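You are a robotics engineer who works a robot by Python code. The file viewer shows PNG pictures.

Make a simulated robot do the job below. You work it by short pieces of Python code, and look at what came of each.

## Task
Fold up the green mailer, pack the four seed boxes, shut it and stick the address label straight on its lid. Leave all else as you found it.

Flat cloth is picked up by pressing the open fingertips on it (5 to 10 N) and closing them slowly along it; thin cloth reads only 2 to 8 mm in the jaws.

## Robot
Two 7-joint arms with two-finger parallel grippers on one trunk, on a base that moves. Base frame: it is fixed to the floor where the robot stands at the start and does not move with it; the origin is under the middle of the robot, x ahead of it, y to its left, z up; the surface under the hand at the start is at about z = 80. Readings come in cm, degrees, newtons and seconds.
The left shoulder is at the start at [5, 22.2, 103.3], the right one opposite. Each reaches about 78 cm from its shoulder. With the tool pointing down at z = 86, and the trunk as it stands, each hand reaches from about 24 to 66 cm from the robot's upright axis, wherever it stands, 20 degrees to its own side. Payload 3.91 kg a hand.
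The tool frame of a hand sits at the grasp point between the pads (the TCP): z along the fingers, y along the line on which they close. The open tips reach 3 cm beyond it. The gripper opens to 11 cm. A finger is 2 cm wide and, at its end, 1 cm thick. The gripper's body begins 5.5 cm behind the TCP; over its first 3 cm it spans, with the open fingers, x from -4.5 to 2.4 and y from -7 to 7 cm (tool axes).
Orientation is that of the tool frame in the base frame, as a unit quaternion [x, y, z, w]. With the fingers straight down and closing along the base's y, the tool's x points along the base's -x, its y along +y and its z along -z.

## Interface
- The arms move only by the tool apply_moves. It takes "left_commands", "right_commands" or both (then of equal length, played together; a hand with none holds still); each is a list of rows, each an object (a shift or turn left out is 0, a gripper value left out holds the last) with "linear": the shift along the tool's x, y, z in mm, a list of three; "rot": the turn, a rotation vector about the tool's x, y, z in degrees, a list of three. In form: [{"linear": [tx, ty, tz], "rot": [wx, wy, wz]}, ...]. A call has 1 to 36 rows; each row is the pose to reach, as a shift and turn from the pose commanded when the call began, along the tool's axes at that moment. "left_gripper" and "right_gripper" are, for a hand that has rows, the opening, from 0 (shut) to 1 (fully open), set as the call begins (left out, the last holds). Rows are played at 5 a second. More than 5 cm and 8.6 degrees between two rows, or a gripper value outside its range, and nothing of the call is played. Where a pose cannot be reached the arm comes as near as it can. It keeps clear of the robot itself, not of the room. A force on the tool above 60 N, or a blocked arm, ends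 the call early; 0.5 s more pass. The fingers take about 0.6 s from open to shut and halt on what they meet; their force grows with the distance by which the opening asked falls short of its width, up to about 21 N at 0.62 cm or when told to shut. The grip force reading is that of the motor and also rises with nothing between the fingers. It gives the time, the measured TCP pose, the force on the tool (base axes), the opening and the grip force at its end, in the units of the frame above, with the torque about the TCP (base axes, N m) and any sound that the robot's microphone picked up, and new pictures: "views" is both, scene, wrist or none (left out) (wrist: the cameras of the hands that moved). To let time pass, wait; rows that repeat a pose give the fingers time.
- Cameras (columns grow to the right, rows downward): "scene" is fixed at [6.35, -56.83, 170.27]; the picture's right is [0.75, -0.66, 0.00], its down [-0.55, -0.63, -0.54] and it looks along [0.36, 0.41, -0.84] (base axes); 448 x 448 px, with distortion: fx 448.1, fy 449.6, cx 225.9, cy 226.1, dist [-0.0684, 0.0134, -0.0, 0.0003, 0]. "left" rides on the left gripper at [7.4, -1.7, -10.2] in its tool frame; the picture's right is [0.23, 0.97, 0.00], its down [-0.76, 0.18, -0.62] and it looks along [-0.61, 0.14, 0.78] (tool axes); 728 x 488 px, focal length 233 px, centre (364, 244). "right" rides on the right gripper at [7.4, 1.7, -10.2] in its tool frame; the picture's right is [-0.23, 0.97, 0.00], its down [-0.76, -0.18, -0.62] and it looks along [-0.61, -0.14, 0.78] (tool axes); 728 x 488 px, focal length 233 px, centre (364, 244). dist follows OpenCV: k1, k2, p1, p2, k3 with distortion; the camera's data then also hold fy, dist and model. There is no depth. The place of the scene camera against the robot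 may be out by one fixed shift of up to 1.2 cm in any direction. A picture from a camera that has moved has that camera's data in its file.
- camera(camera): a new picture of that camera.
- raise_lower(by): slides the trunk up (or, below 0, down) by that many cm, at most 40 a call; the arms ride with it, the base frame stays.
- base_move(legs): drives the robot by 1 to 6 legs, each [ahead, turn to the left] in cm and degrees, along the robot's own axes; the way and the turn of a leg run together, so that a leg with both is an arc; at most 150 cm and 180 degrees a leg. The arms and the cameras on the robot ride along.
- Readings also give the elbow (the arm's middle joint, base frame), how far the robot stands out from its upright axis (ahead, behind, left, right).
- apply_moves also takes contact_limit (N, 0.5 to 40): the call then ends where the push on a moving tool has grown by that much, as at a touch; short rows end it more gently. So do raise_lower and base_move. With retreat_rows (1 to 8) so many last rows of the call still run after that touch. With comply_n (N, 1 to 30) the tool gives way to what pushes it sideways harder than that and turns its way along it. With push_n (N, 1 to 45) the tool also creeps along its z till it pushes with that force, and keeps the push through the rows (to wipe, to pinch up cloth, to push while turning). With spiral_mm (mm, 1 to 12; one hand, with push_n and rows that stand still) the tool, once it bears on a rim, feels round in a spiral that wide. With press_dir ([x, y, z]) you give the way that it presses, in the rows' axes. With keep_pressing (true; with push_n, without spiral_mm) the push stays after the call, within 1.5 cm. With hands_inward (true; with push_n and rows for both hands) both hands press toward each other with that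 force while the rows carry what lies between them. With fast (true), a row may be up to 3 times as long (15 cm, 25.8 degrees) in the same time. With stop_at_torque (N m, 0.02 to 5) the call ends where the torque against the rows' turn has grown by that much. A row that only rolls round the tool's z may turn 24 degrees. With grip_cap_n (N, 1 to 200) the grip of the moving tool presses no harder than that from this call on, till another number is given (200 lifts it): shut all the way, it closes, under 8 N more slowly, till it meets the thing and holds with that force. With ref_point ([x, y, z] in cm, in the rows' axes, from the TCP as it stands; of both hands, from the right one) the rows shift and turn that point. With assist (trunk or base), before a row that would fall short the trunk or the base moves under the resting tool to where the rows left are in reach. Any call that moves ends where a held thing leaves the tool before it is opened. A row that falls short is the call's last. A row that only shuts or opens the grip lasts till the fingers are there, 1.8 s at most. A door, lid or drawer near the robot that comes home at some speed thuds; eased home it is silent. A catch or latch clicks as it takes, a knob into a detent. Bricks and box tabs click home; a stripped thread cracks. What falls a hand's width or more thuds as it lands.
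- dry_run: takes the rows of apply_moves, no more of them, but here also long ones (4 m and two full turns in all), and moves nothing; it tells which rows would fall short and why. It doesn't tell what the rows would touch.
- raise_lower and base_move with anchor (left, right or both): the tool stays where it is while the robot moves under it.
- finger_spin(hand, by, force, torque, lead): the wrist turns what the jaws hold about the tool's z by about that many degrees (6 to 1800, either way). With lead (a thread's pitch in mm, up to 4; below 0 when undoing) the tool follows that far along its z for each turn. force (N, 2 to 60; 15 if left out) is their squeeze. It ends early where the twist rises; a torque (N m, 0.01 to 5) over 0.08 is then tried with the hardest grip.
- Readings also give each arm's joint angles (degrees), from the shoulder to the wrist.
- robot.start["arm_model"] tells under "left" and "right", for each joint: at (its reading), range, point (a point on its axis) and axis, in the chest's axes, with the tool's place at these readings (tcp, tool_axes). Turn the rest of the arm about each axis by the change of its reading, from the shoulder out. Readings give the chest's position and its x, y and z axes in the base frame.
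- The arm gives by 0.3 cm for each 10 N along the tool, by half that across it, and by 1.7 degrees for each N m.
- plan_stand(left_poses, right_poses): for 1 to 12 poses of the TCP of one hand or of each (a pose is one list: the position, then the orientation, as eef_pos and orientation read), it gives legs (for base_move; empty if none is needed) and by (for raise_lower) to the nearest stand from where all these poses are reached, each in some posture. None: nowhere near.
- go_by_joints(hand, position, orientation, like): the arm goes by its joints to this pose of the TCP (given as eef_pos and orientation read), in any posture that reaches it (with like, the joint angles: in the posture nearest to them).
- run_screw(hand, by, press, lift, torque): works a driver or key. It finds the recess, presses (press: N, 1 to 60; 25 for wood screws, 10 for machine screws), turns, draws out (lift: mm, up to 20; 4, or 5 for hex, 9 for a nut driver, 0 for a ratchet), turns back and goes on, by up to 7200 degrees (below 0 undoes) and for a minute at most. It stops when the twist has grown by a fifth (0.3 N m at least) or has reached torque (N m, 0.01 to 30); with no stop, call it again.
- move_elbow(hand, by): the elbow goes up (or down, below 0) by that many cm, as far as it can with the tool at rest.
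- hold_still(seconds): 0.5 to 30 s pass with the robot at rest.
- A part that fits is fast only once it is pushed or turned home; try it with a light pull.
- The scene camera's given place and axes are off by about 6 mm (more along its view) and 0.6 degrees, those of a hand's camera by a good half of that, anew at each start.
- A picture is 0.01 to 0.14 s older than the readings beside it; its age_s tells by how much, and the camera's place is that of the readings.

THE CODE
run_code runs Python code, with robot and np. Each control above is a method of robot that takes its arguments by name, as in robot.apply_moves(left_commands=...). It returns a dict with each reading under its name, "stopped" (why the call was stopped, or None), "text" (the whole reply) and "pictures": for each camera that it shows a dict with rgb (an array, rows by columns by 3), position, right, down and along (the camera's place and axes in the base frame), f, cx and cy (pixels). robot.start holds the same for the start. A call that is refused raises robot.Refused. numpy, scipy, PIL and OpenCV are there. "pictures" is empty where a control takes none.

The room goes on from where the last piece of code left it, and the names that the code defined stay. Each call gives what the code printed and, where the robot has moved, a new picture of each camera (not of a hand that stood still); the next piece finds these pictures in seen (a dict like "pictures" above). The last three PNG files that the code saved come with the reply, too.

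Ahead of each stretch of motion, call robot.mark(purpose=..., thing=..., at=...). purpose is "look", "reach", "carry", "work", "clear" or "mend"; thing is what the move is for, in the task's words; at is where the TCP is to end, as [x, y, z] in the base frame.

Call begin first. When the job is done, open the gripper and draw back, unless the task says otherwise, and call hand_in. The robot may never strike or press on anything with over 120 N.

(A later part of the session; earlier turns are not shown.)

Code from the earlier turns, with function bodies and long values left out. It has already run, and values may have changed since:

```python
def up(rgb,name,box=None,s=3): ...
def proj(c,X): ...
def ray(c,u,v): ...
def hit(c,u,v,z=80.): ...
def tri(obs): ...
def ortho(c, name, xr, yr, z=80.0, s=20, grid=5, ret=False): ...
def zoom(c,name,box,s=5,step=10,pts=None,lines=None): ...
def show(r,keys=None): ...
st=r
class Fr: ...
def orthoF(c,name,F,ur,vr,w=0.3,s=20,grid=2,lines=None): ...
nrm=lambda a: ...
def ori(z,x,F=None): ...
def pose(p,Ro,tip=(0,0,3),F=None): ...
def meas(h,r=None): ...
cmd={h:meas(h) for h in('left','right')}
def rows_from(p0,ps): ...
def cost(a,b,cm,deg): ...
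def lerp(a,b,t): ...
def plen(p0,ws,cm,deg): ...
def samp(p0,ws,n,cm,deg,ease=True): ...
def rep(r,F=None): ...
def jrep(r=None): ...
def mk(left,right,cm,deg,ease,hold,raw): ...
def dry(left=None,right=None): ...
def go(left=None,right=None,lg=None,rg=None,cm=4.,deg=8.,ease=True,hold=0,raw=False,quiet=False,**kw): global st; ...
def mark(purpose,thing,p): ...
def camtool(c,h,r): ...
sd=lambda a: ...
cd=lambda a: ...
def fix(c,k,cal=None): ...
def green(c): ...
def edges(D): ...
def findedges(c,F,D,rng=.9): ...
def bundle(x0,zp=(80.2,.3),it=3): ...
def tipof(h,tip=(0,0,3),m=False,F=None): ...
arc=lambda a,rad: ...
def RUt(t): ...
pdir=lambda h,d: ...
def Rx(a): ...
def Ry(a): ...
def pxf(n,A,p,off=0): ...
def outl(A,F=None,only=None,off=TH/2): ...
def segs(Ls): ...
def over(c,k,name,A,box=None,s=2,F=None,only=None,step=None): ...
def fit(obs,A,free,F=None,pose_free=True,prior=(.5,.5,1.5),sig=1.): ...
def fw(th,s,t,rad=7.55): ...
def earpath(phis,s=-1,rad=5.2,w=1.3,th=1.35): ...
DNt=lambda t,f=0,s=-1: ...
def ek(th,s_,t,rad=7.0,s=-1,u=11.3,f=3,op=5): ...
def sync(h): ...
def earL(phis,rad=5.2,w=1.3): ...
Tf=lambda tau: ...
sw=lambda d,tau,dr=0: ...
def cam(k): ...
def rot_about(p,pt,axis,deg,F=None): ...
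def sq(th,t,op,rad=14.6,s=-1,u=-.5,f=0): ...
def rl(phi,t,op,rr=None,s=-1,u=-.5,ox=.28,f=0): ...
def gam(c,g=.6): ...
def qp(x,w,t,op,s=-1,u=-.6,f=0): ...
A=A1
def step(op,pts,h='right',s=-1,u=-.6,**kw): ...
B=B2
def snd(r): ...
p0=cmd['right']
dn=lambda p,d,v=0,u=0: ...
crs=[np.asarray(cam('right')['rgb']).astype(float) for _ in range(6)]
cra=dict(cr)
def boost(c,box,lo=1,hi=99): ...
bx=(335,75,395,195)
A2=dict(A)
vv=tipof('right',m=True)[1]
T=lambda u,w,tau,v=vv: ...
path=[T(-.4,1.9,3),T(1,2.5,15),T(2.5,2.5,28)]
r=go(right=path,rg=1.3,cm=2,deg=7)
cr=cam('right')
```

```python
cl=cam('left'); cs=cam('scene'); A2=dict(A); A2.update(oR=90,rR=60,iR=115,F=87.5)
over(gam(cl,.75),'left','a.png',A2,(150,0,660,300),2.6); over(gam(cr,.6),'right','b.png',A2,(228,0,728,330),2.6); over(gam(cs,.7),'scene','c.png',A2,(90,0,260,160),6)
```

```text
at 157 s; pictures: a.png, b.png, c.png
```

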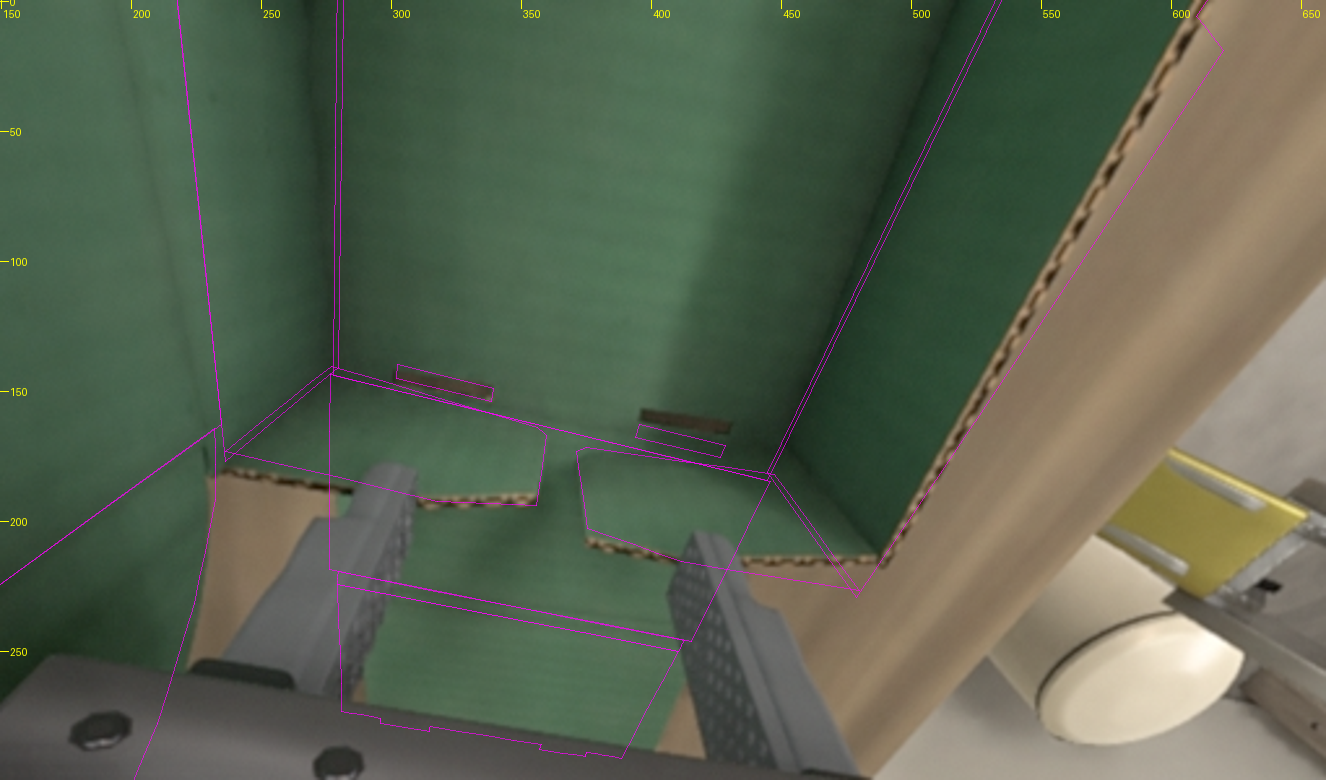

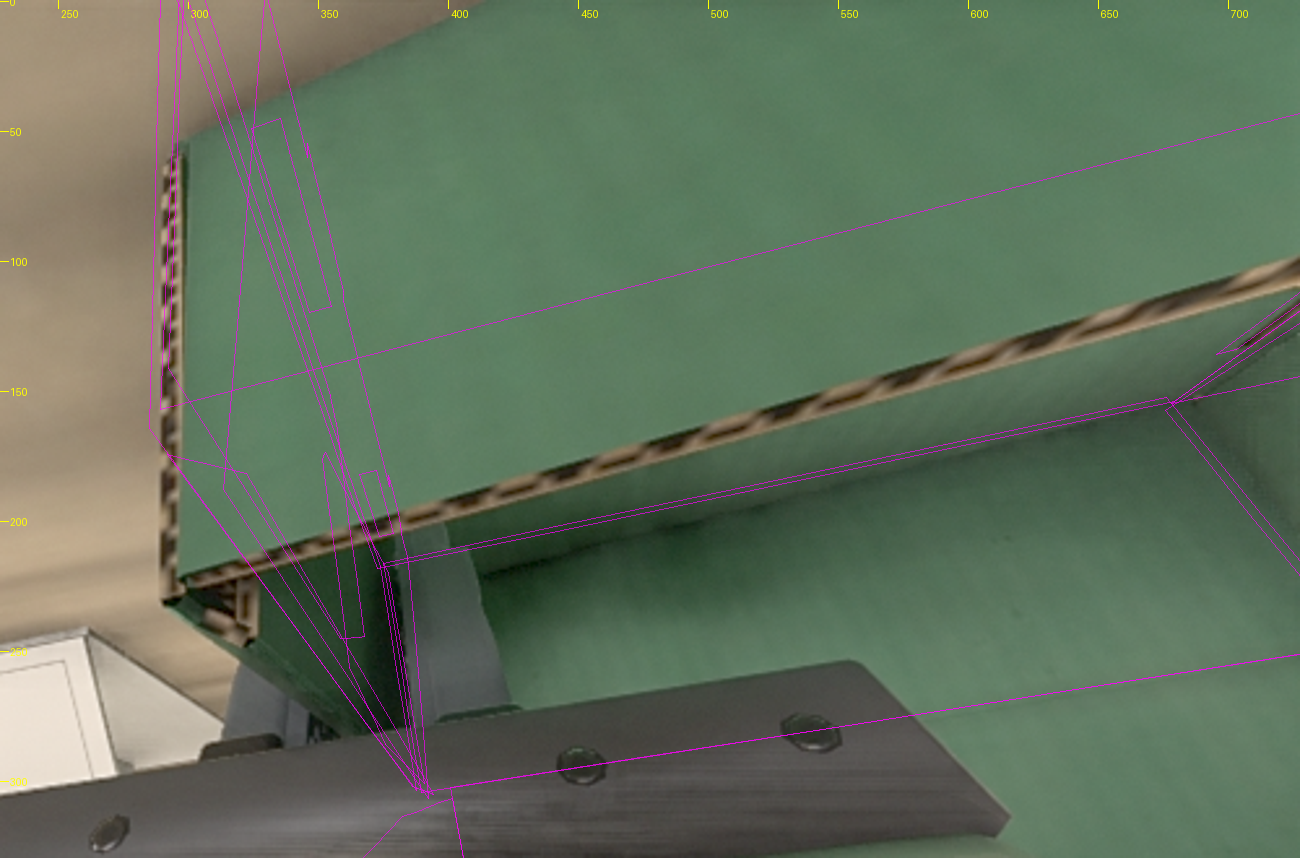

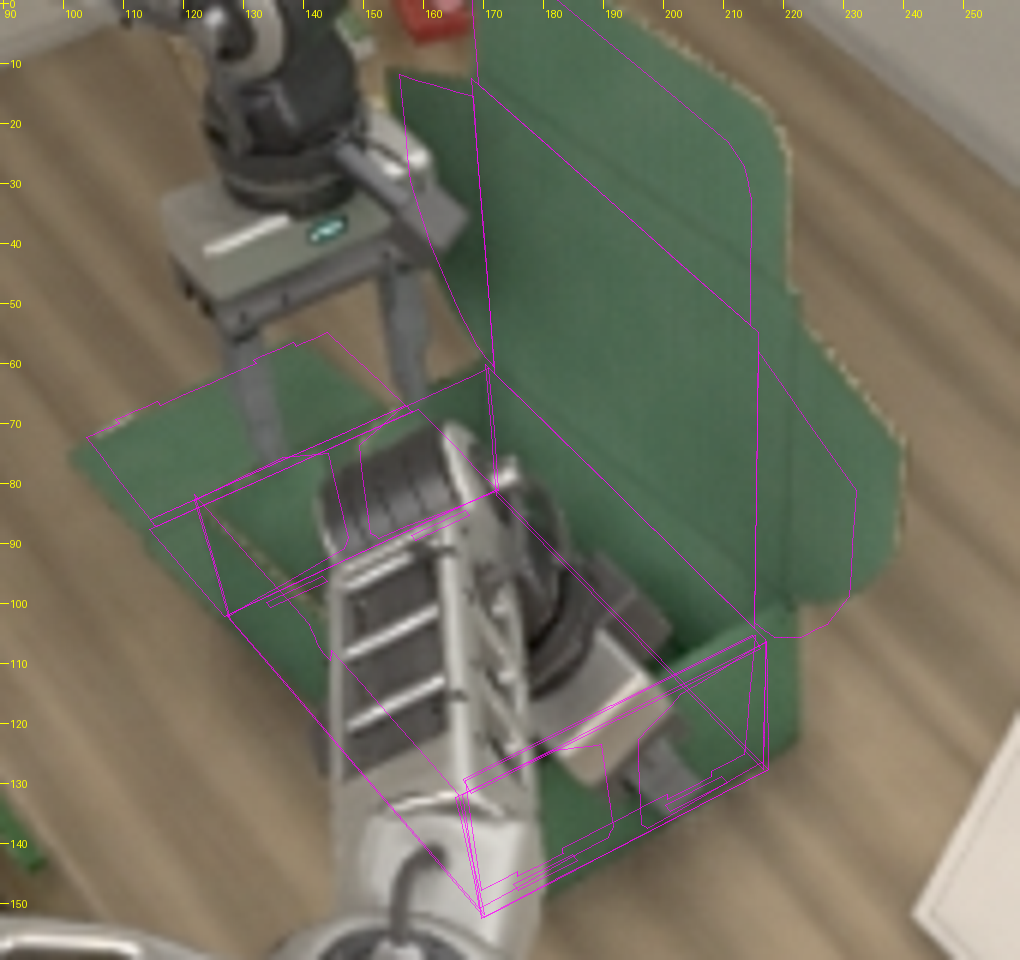

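```python
Lc,Rc,Sc=fix(cl,'left'),fix(cr,'right'),fix(cs,'scene')
obs=[(Lc,(303,144),'base',(5.6,11.17)),(Lc,(338,149.5),'base',(2.5,11.17)),(Lc,(396,159),'base',(-2.5,11.17)),(Lc,(430,164),'base',(-5.6,11.17)),
(Lc,(233,181),'eKL',(15.05,11.7),0),(Lc,(356,192),'eKL',(13.55,18.66),0),(Lc,(376,208),'eFL',(-13.55,18.66),0),(Lc,(490,215),'F',(-15.25,11.55),0),
(Rc,(295,60),'oR',(-7.7,-11.95),0),(Rc,(293,230),'oR',(-7.7,-19.45),0),(Rc,(299,224),'F',(-15.25,-11.5),0),(Rc,(323,244),'rR',(-7.35,-20.1),0),(Rc,(700,111),'F',[(-15.25,-11),(-15.25,-2)],0),
(Sc,(101,76),'iL',(-7.05,27.6)),(Sc,(139,56),'iL',(7.05,27.6)),(Sc,(240,74),'dR',(27.1,-17.4),0)]
B2,A3=fit(obs,A2,['F','K','eFL','eKL','oR','rR'],prior=(3,3,10))
over(gam(cl,.75),'left','a.png',A3,(150,0,660,300),2.6,F=B2); over(gam(cr,.6),'right','b.png',A3,(250,20,450,300),4,F=B2)
print(tipof('right',m=True,F=B2),tipof('left',m=True,F=B2))
```

```text
fit [57.02 24.64 80.  ] 0.42 d [ 1.06 -0.23  0.  ] {'F': np.float64(87.1), 'K': np.float64(86.3), 'eFL': np.float64(80.6), 'eKL': np.float64(88.9), 'oR': np.float64(90.6), 'rR': np.float64(56.2)} res [-1.4  1.   0.4  1.2 -0.2  0.5  0.1  0.8  2.8  0.3 -2.7 -0.2  1.   0.
 -1.6  2.4 -1.5  0.1  2.1  0.6 -2.5 -0.7 -1.6 -0.5  1.7  0.3 -0.2  0.7
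  0.1  1.8  0.6]
[  0.24835157 -11.33211217   2.41149705] [ 0.21554148 12.206239    7.4700779 ]
at 157 s; pictures: a.png, b.png
```

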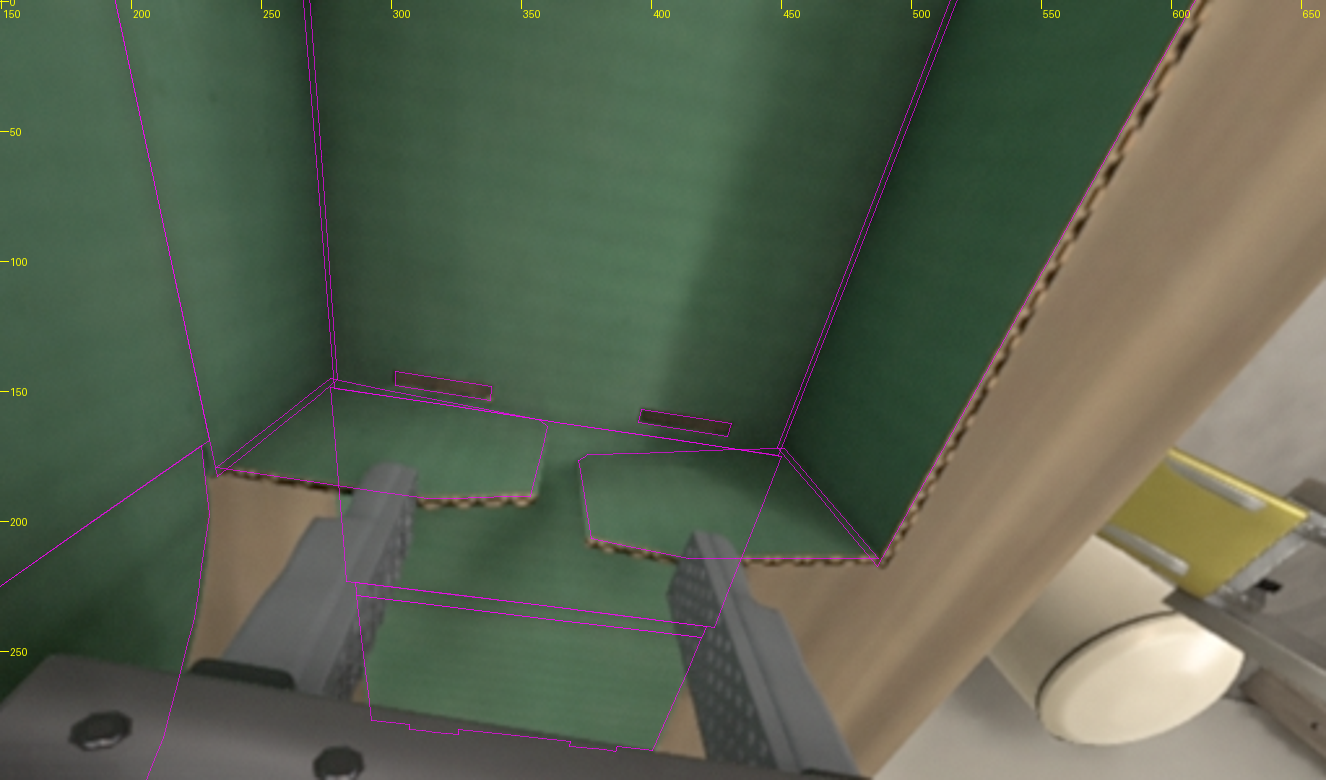

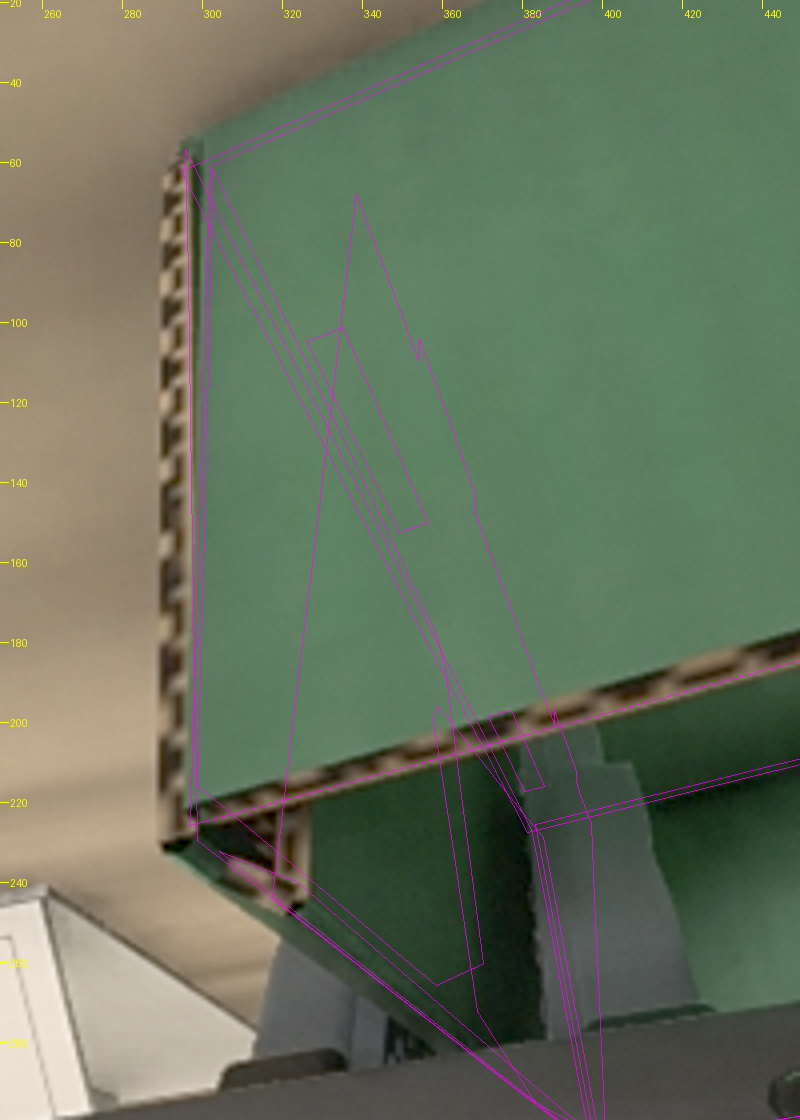

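```python
B=B2; A.update(A3); sync('right')
T=lambda u,w,tau,v=-11.42: pose([u,v,w],Tf(tau))
mark('work','green mailer, right ridge',T(.3,1.5,28))
r=go(left=[cmd['left']]*2,right=[T(.3,2.4,28)]*2,lg=6.05,raw=True,quiet=True)
r=go(right=[T(.3,2.3,28)],rg=.68,raw=True,hold=1); print(snd(r))
r=go(right=[T(.3,w,28) for w in np.arange(2.0,-.5,-.3)],raw=True,hold=1,contact_limit=34); print(snd(r))
cr=cam('right'); zoom(gam(cr,.6),'a.png',(250,120,450,300),5,20)
```

```text
L tip [ 0.16 12.08  7.47] F [0.5 0.2 2.6] T [-0.01 -0.1   0.  ] w 6.08 g 0.2 err [0.01 0.   0.14] 0.0
R tip [  0.27 -11.25   2.41] F [ 0.7  0.9 -1.2] T [ 0.05 -0.01  0.04] w 1.63 g 1.0 err [ 0.04  0.02 -0.06] 0.0
  >> left joints allow a turn about the tool's z of: [140.0, -200.0] | right joints allow a turn about the tool's z of: [170.0, -260.0] | stopped in row 2 (right hand): the held thing left the tool; the commanded pose is now the measured one
L tip [ 0.14 12.08  7.48] F [ 1.7 -0.2  1.3] T [-0.03 -0.07 -0.01] w 6.08 g 0.0 err [-0.01  0.    0.15] 0.1
R tip [  0.34 -11.45   2.4 ] F [-1.   0.6  3.1] T [ 0.09 -0.12  0.01] w 0.96 g 9.0 err [ 0.03 -0.03  0.09] 0.4
  >> right joints allow a turn about the tool's z of: [170.0, -260.0]
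[]
L tip [ 0.14 12.08  7.75] F [1.3 0.5 2.1] T [-0.01 -0.05  0.05] w 6.08 g 0.2 err [-0.03  0.    0.42] 0.4
R tip [  0.29 -11.36   1.4 ] F [-2.6 -4.6 33.2] T [-0.14  0.82  0.01] w 0.96 g 9.3 err [-0.01  0.06  1.8 ] 0.1
  >> right joints allow a turn about the tool's z of: [170.0, -260.0] | heard: click, click
['heard: click, click']
at 161 s; pictures: scene, right, left, a.png
```

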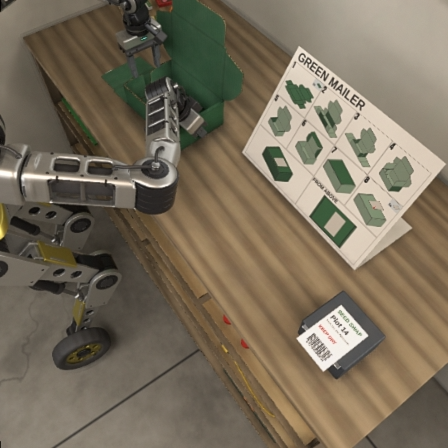

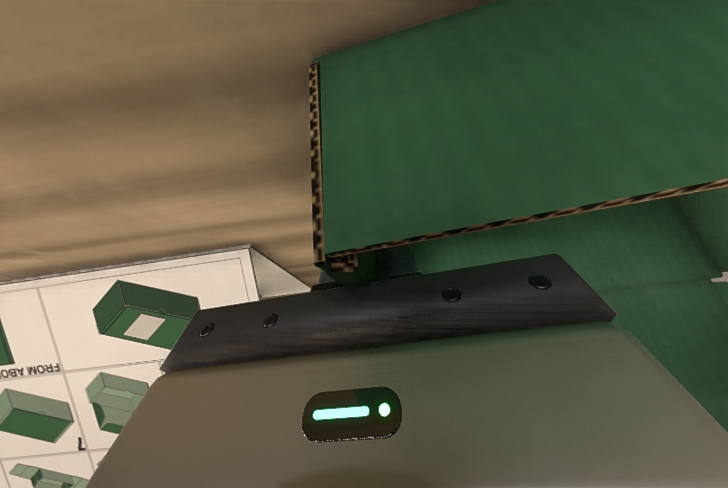

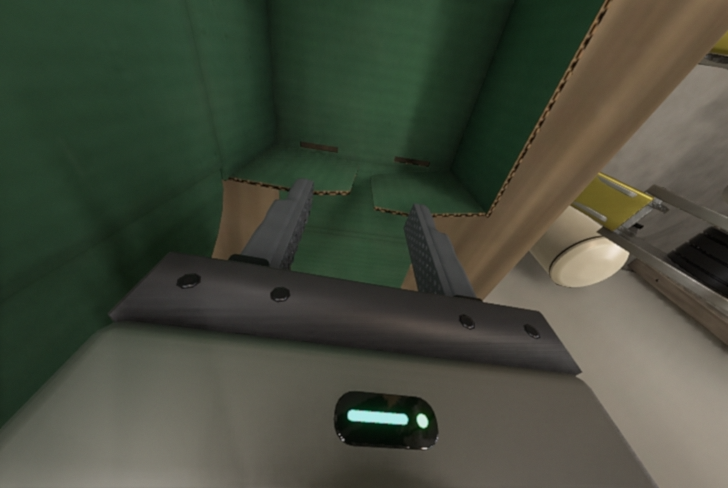

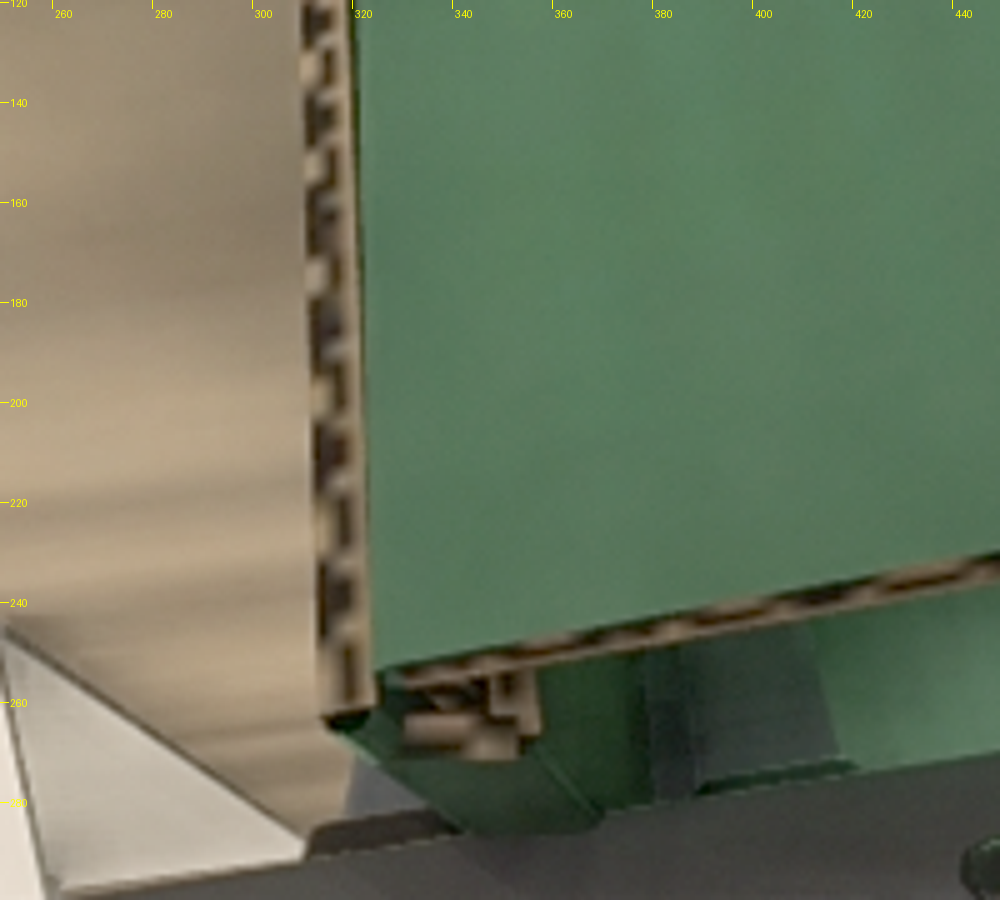

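```python
sync('right'); pm=meas('right')
mark('clear','green mailer, right ridge',pm)
r=go(right=[(pm[0]+np.array([0,0,-.15]),pm[1])],cm=.8,hold=1)
import linecache
ks=[k for k in linecache.cache if not k.startswith('/')]
print(len(ks),ks[-5:])
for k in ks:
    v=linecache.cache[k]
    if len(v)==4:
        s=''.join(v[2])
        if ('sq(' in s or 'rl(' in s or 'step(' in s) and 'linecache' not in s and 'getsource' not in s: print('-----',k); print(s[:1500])
```

```text
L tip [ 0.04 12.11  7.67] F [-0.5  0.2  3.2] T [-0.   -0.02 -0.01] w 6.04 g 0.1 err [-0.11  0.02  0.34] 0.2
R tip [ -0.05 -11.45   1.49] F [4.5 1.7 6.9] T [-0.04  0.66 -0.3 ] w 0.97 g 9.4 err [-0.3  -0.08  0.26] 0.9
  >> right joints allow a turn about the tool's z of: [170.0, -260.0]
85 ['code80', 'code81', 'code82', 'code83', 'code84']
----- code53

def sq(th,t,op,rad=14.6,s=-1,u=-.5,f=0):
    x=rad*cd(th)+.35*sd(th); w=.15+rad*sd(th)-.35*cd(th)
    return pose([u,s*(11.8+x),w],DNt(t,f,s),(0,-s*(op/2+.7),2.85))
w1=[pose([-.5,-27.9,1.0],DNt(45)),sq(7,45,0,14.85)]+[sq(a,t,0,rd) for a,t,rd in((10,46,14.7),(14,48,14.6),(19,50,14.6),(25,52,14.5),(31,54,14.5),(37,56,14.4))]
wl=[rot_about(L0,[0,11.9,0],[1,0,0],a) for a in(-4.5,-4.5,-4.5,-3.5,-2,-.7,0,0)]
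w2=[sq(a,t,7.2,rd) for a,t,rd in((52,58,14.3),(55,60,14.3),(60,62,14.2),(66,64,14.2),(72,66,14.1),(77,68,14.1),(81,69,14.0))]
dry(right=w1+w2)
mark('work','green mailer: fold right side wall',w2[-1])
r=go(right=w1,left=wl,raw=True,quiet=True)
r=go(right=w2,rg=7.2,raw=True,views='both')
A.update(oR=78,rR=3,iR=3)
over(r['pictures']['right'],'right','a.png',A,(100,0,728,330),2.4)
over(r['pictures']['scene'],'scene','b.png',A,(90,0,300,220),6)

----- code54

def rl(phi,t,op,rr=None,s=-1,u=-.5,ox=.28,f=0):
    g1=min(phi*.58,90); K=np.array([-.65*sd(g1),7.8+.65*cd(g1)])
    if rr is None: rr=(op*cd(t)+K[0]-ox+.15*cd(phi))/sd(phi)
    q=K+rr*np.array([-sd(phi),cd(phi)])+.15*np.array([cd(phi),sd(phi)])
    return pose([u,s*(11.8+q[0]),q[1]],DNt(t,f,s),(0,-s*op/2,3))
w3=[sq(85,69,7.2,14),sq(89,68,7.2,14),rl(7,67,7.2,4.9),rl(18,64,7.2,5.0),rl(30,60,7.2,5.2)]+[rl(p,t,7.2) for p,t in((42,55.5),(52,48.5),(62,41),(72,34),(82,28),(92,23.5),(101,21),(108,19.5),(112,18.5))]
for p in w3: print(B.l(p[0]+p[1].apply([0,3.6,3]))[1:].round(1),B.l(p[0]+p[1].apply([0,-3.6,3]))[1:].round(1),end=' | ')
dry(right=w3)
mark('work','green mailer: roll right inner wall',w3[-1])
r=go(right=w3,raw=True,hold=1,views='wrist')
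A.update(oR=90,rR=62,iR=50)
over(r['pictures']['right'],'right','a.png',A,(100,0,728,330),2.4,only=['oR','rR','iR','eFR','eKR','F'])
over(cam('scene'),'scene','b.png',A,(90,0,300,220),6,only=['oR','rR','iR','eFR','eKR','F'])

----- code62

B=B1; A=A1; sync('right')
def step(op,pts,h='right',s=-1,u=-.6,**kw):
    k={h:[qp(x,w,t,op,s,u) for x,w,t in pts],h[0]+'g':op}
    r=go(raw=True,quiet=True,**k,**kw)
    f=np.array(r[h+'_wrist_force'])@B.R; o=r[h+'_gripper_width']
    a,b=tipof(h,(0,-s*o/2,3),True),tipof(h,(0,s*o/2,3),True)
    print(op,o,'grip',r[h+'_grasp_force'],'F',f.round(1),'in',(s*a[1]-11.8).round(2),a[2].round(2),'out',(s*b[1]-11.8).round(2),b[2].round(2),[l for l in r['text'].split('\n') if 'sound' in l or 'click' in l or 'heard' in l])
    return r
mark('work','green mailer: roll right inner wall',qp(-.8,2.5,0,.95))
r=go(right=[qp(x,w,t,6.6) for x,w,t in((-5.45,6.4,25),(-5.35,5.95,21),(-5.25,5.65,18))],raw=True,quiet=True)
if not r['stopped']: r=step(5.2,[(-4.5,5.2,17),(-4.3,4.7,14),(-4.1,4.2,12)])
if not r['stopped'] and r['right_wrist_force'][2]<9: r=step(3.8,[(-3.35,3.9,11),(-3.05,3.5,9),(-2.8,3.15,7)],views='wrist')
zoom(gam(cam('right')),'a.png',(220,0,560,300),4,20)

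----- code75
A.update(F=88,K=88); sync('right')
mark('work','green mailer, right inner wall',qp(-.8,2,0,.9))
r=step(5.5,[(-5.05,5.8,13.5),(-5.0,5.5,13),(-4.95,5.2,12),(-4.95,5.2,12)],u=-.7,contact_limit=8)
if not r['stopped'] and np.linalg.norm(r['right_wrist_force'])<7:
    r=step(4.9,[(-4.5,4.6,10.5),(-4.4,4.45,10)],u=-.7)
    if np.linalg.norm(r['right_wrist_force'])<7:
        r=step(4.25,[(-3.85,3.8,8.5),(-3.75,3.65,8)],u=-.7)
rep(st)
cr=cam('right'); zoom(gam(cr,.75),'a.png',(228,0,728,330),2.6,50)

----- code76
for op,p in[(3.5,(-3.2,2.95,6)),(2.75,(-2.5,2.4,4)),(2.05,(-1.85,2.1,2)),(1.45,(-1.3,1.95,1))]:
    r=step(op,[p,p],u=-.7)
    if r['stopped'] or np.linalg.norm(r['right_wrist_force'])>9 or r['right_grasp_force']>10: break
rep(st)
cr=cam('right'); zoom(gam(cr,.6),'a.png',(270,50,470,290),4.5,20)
at 162 s; pictures: scene, right
```

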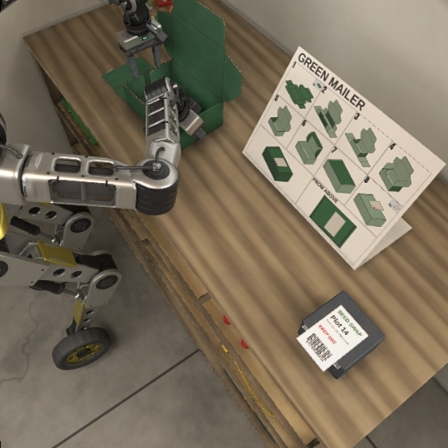

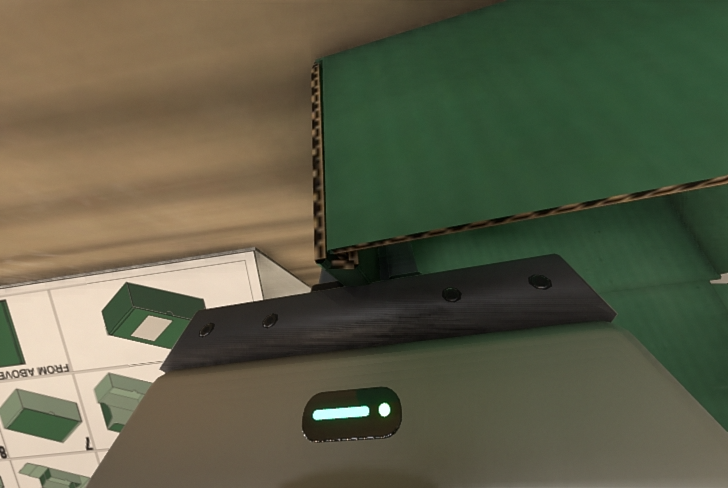

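```python
sync('left'); sync('right')
R0=meas('right'); R0=(R0[0]+np.array([0,0,.05]),R0[1])
def oL(t,yaw): return ori([0,-sd(t),-cd(t)],[-cd(yaw),-sd(yaw),0])
wl=[pose([0,12.4,9.3],RUt(0)),pose([-1.2,18,10],oL(6,68)),pose([-1.2,26,7.5],oL(24,30)),pose([-.5,30.5,2.6],DNt(42,0,1)),pose([-.5,29.6,1.0],DNt(45,0,1))]
wr=[R0,R0,rot_about(R0,[0,-11.95,0],[1,0,0],1.5),rot_about(R0,[0,-11.95,0],[1,0,0],4.3)]
dry(left=wl+[sq(7,45,0,14.85,1),sq(37,56,0,14.4,1),sq(60,62,7.2,14.2,1),sq(89,68,7.2,14,1),rl(30,60,7.2,5.2,1),rl(82,33,7.2,5.3,1)],right=wr+[wr[-1]]*7)
mark('reach','green mailer, left side flap',wl[-1])
r=go(left=wl[:1],right=[R0],rg=0,raw=True,hold=1,quiet=True)
if not r['stopped']: r=go(left=wl[1:],right=wr,lg=0,cm=3.5,deg=8)
cl=cam('left'); zoom(gam(cl,.7),'a.png',(100,0,650,330),2.4,50)
```

```text
DRY every row is in reach
L tip [-0.42 29.61  0.93] F [ 0.7 -0.2  0. ] T [-0.02 -0.03 -0.02] w 0.0 g 16.4 err [ 0.08  0.02 -0.07] 0.1
R tip [ -0.22 -11.6    1.46] F [1.1 0.7 2.9] T [-0.11  0.29 -0.04] w 0.92 g 21.1 err [-0.18 -0.02 -0.13] 0.7
  >> left joints allow a turn about the tool's z of: [0.0, -350.0] | right joints allow a turn about the tool's z of: [170.0, -260.0]
at 166 s; pictures: scene, right, left, a.png
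```

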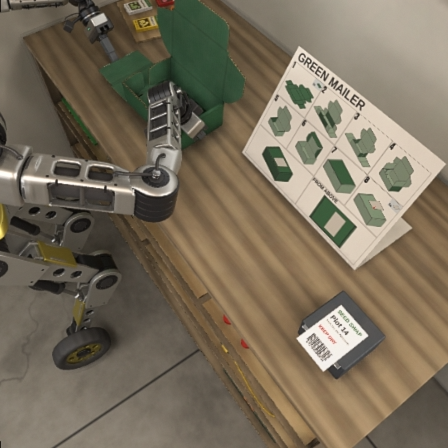

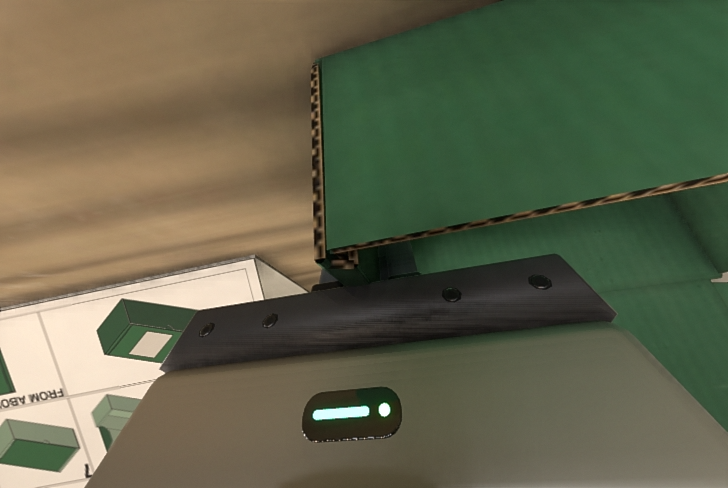

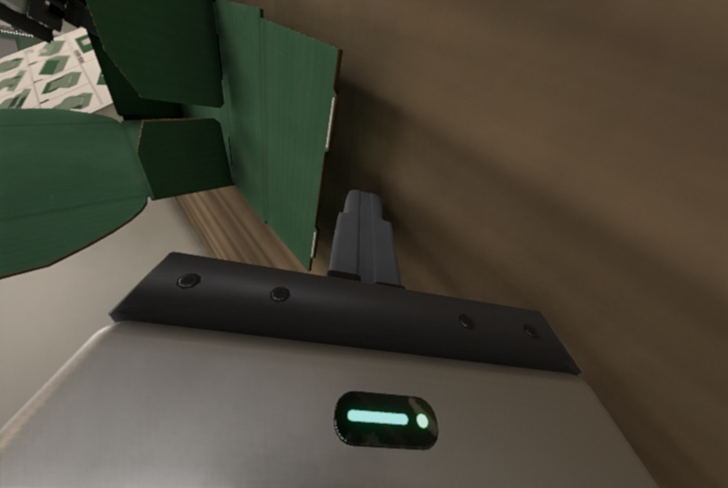

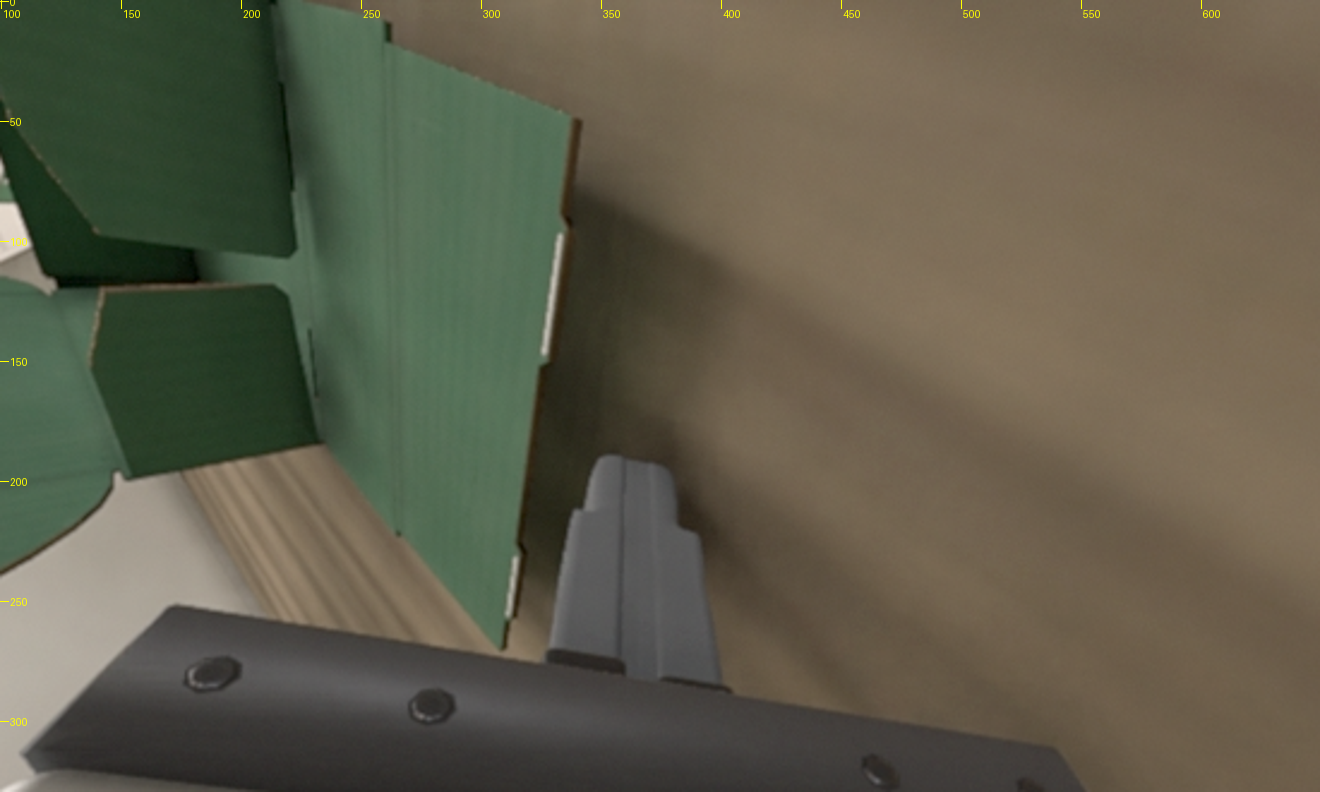

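```python
Lc=fix(cl,'left')
def hitp(c,px,ax,val,F=None):
    F=F or B; o=F.l(np.asarray(c['position'])); a=F.l(hit(c,px[0],px[1],70.))-o if ray(c,*px)[2]<0 else None
    d=F.R.T@ray(c,*px); return (o+d*(val-o[ax])/d[ax]).round(2)
for px in((337,49),(308,269)): print(hitp(Lc,px,1,27.5), hitp(Lc,px,0,-7.05 if px[1]<100 else 7.05))
print(st['left_elbow'],st['left_joint angles'] if 'left_joint angles' in st else [k for k in st])
```

```text
[-7.51 27.5   2.77] [ -7.05 -87.42 -92.57]
[ 6.51 27.5   2.82] [ 7.05 27.1   2.48]
[28.94, 77.33, 101.59] [38.4, 67.7, -47.7, 81.6, -60.9, 69.7, -172.7]
at 166 s; pictures: none, as the robot has not moved
```

```python
def rt(phi,op,r=5.3,ox=.4):
    g1=min(phi*.55,62); K=np.array([-.65*sd(g1),7.8+.65*cd(g1)])
    q=K+r*np.array([-sd(phi),cd(phi)])+.15*np.array([cd(phi),sd(phi)])
    return (round(q[0],2),round(q[1],2),round(float(np.degrees(np.arccos(min(1,(ox-q[0])/op)))),1))
w1=[pose([-.5,28.2,1.0],DNt(45,0,1)),sq(7,45,0,14.85,1)]+[sq(a,t,0,rd,1) for a,t,rd in((10,46,14.7),(14,48,14.6),(19,50,14.6),(25,52,14.5),(31,54,14.5),(37,56,14.4))]
wr=[rot_about(R0,[0,-11.95,0],[1,0,0],a) for a in(4.3,4.3,4.3,3.3,2,.7,0,0)]
wr[-1]=(R0[0]+np.array([0,0,-.35]),R0[1])
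w2=[sq(a,t,7.2,rd,1) for a,t,rd in((46,58,14.3),(53,60,14.3),(60,62,14.2),(66,64,14.2),(72,66,14.1),(77,68,14.1),(81,69,14.0))]
w3=[sq(85,69,7.2,14,1),sq(89,68,7.2,14,1),rl(7,67,7.2,4.9,1),rl(18,64,7.2,5.0,1),rl(30,60,7.2,5.2,1)]
pts=[rt(p,7.2,r) for p,r in((42,5.25),(52,5.35),(62,5.45),(72,5.5),(82,5.5),(90,5.5))]; print(pts)
w3+=[qp(*p,7.2,1,-.5) for p in pts]
print([rt(p,6.4,5.5,.45) for p in(98,106)],[rt(p,5.5,5.3) for p in(116,126)])
dry(left=w1+w2+w3+[qp(*rt(106,6.4,5.5),6.4,1),qp(-3.85,3.8,8,4.25,1),qp(-.85,2,0,.95,1),pose([.3,11.42,1.4],Tf(28))])
```

```text
[(np.float64(-3.66), np.float64(12.4), 55.7), (np.float64(-4.43), np.float64(11.78), 47.8), (np.float64(-5.11), np.float64(11.03), 40.1), (np.float64(-5.6), np.float64(10.14), 33.6), (np.float64(-5.89), np.float64(9.17), 29.2), (np.float64(-5.99), np.float64(8.37), 27.4)]
[(np.float64(-5.99), np.float64(7.57), 0.0), (np.float64(-5.88), np.float64(6.77), 8.4)] [(np.float64(-5.4), np.float64(5.92), 0.0), (np.float64(-4.95), np.float64(5.11), 13.4)]
DRY every row is in reach
at 166 s; pictures: scene
```

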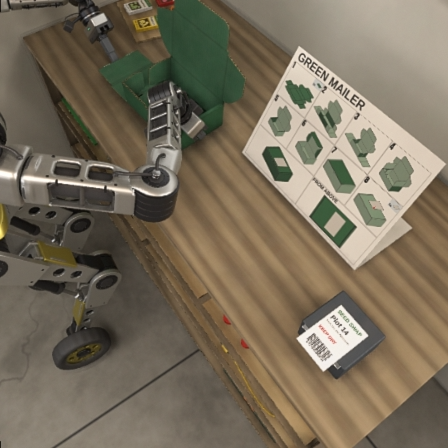

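```python
mark('work','green mailer: fold left side wall',w2[-1])
r=go(left=w1,right=wr,raw=True,quiet=True)
if not r['stopped']: r=go(left=w2,lg=7.2,raw=True)
A.update(oL=78,rL=3,iL=3,oR=90,rR=90,iR=90,K=83.5,eFL=86,eKL=88)
cl=cam('left'); over(gam(cl,.7),'left','a.png',A,(0,0,628,330),2.2)
cs=cam('scene'); over(gam(cs,.7),'scene','b.png',A,(90,0,260,160),5)
```

```text
L tip [-0.44 15.81  9.96] F [-0.4  1.4 -0.7] T [ 0.01 -0.01  0.03] w 7.22 g 0.0 err [0.05 0.07 0.11] 0.2
R tip [ -0.24 -11.59   1.37] F [-0.6 -1.6  9.2] T [ 0.    0.43 -0.03] w 0.92 g 20.8 err [-0.2  -0.17  0.17] 0.6
  >> left joints allow a turn about the tool's z of: [10.0, -360.0]
at 170 s; pictures: scene, right, left, a.png, b.png
```

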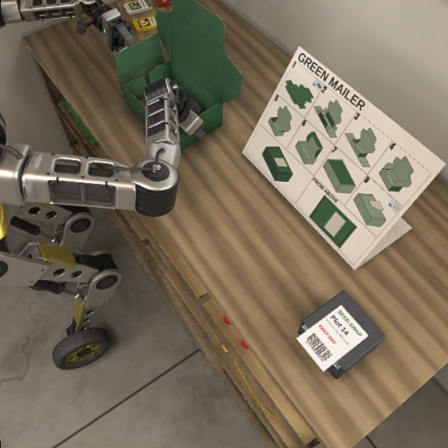

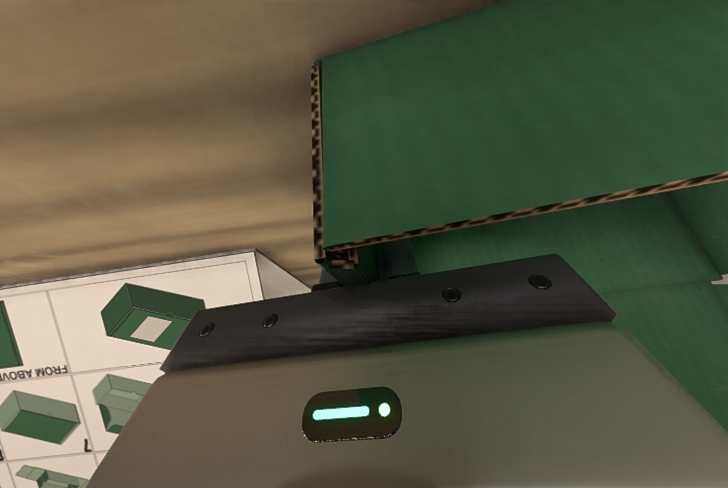

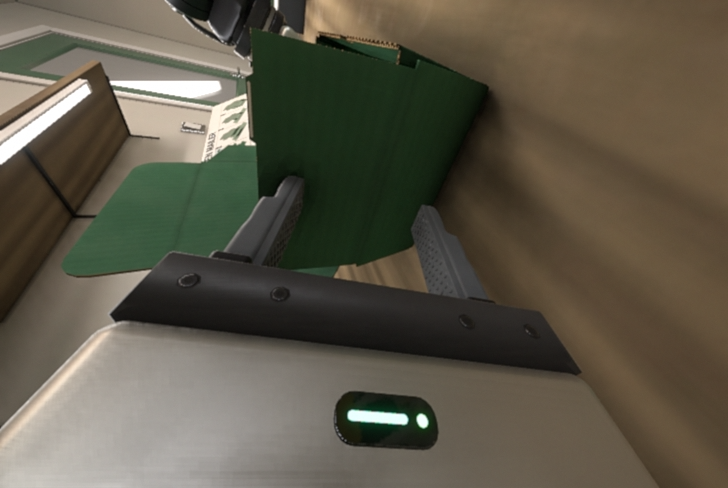

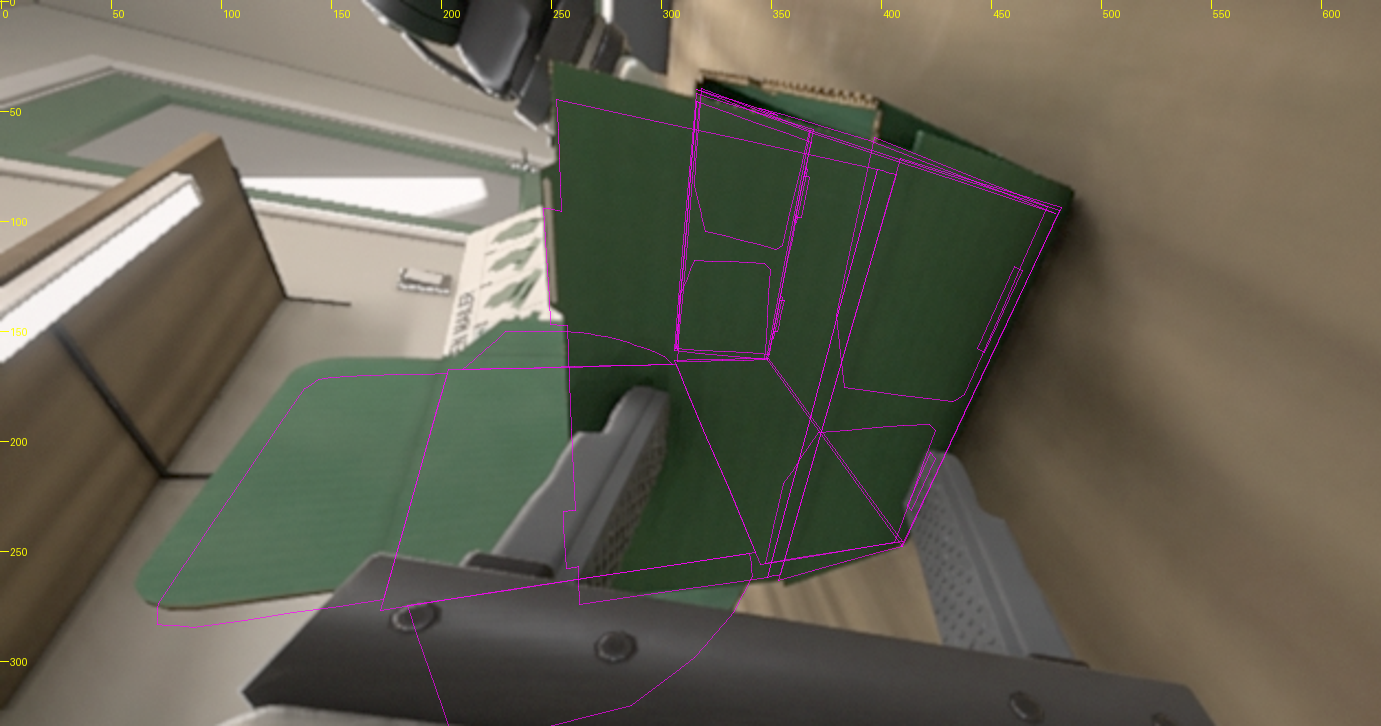

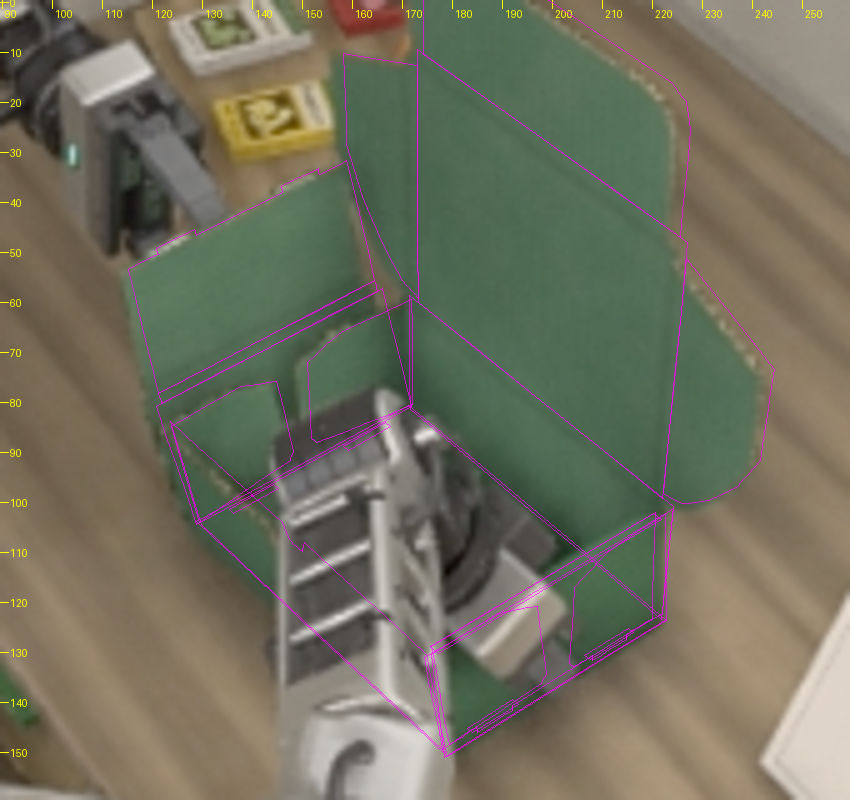

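```python
cr=cam('right'); Lc,Rc,Sc=fix(cl,'left'),fix(cr,'right'),fix(cs,'scene')
obs=[(Lc,(251,28),'iL',(-7.05,27.6),-.15),(Lc,(417,60),'oL',(-7.7,19.45),-.15),(Lc,(487,88),'oL',(-7.7,11.8),-.15),(Lc,(399,47),'F',(-15.25,11.55),0),(Lc,(318,34),'F',(-15.25,-11.55),0),(Lc,(357,265),'oL',(7.7,19.45),-.15),
(Rc,(316,63),'oR',(-7.7,-11.95),0),(Rc,(319,260),'oR',(-7.7,-19.45),0),(Rc,(326,249),'F',(-15.25,-11.5),0),(Rc,(700,180),'F',[(-15.25,-11),(-15.25,-2)],0),
(Sc,(242,74),'dR',(27.1,-17.4),0),(Sc,(156,11),'dL',(27.1,17.4),0),(Sc,(114,54),'iL',(-7.05,27.6))]
B2,A3=fit(obs,A,['F','K','oL','rL'],prior=(1,1,3))
B=B2; A.update(A3)
print(tipof('right',m=True),tipof('left',m=True))
w3=[sq(85,69,7.2,14,1),sq(89,68,7.2,14,1),rl(7,67,7.2,4.9,1),rl(18,64,7.2,5.0,1),rl(30,60,7.2,5.2,1)]+[qp(*p,7.2,1,-.5) for p in pts]
mark('work','green mailer: roll left inner wall',w3[-1])
r=go(left=w3,raw=True,hold=1)
A2=dict(A); A2.update(oL=89,rL=50,iL=41)
cl=cam('left'); over(gam(cl,.7),'left','a.png',A2,(100,0,600,300),2.6,only=['oL','rL','iL','F','base'])
```

```text
fit [56.39 24.52 80.  ] -0.04 d [-0.63 -0.11  0.  ] {'F': np.float64(85.0), 'K': np.float64(84.3), 'oL': np.float64(76.6), 'rL': np.float64(8.4)} res [ 1.2  0.4  0.2  1.7  1.3 -2.   0.5 -3.1 -0.6 -5.1 -0.7 -3.8 -1.7 -0.8
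  3.   3.  -0.1  1.   0.7 -0.   1.4  0.6  0.3  0.5  1. ]
[  0.4799112  -11.47467298   1.36678231] [ 0.05771179 15.91884943  9.96342676]
L tip [-0.36  9.13  6.84] F [ 0.8 -0.5  1.5] T [-0.1  -0.04  0.  ] w 7.26 g 0.4 err [0.15 0.12 0.12] 0.2
R tip [  0.47 -11.47   1.37] F [-0.2  0.2  9.5] T [-0.04  0.51  0.01] w 0.92 g 20.9 err [-0.21 -0.16  0.17] 0.5
  >> left joints allow a turn about the tool's z of: [50.0, -290.0]
at 173 s; pictures: scene, left, a.png
```

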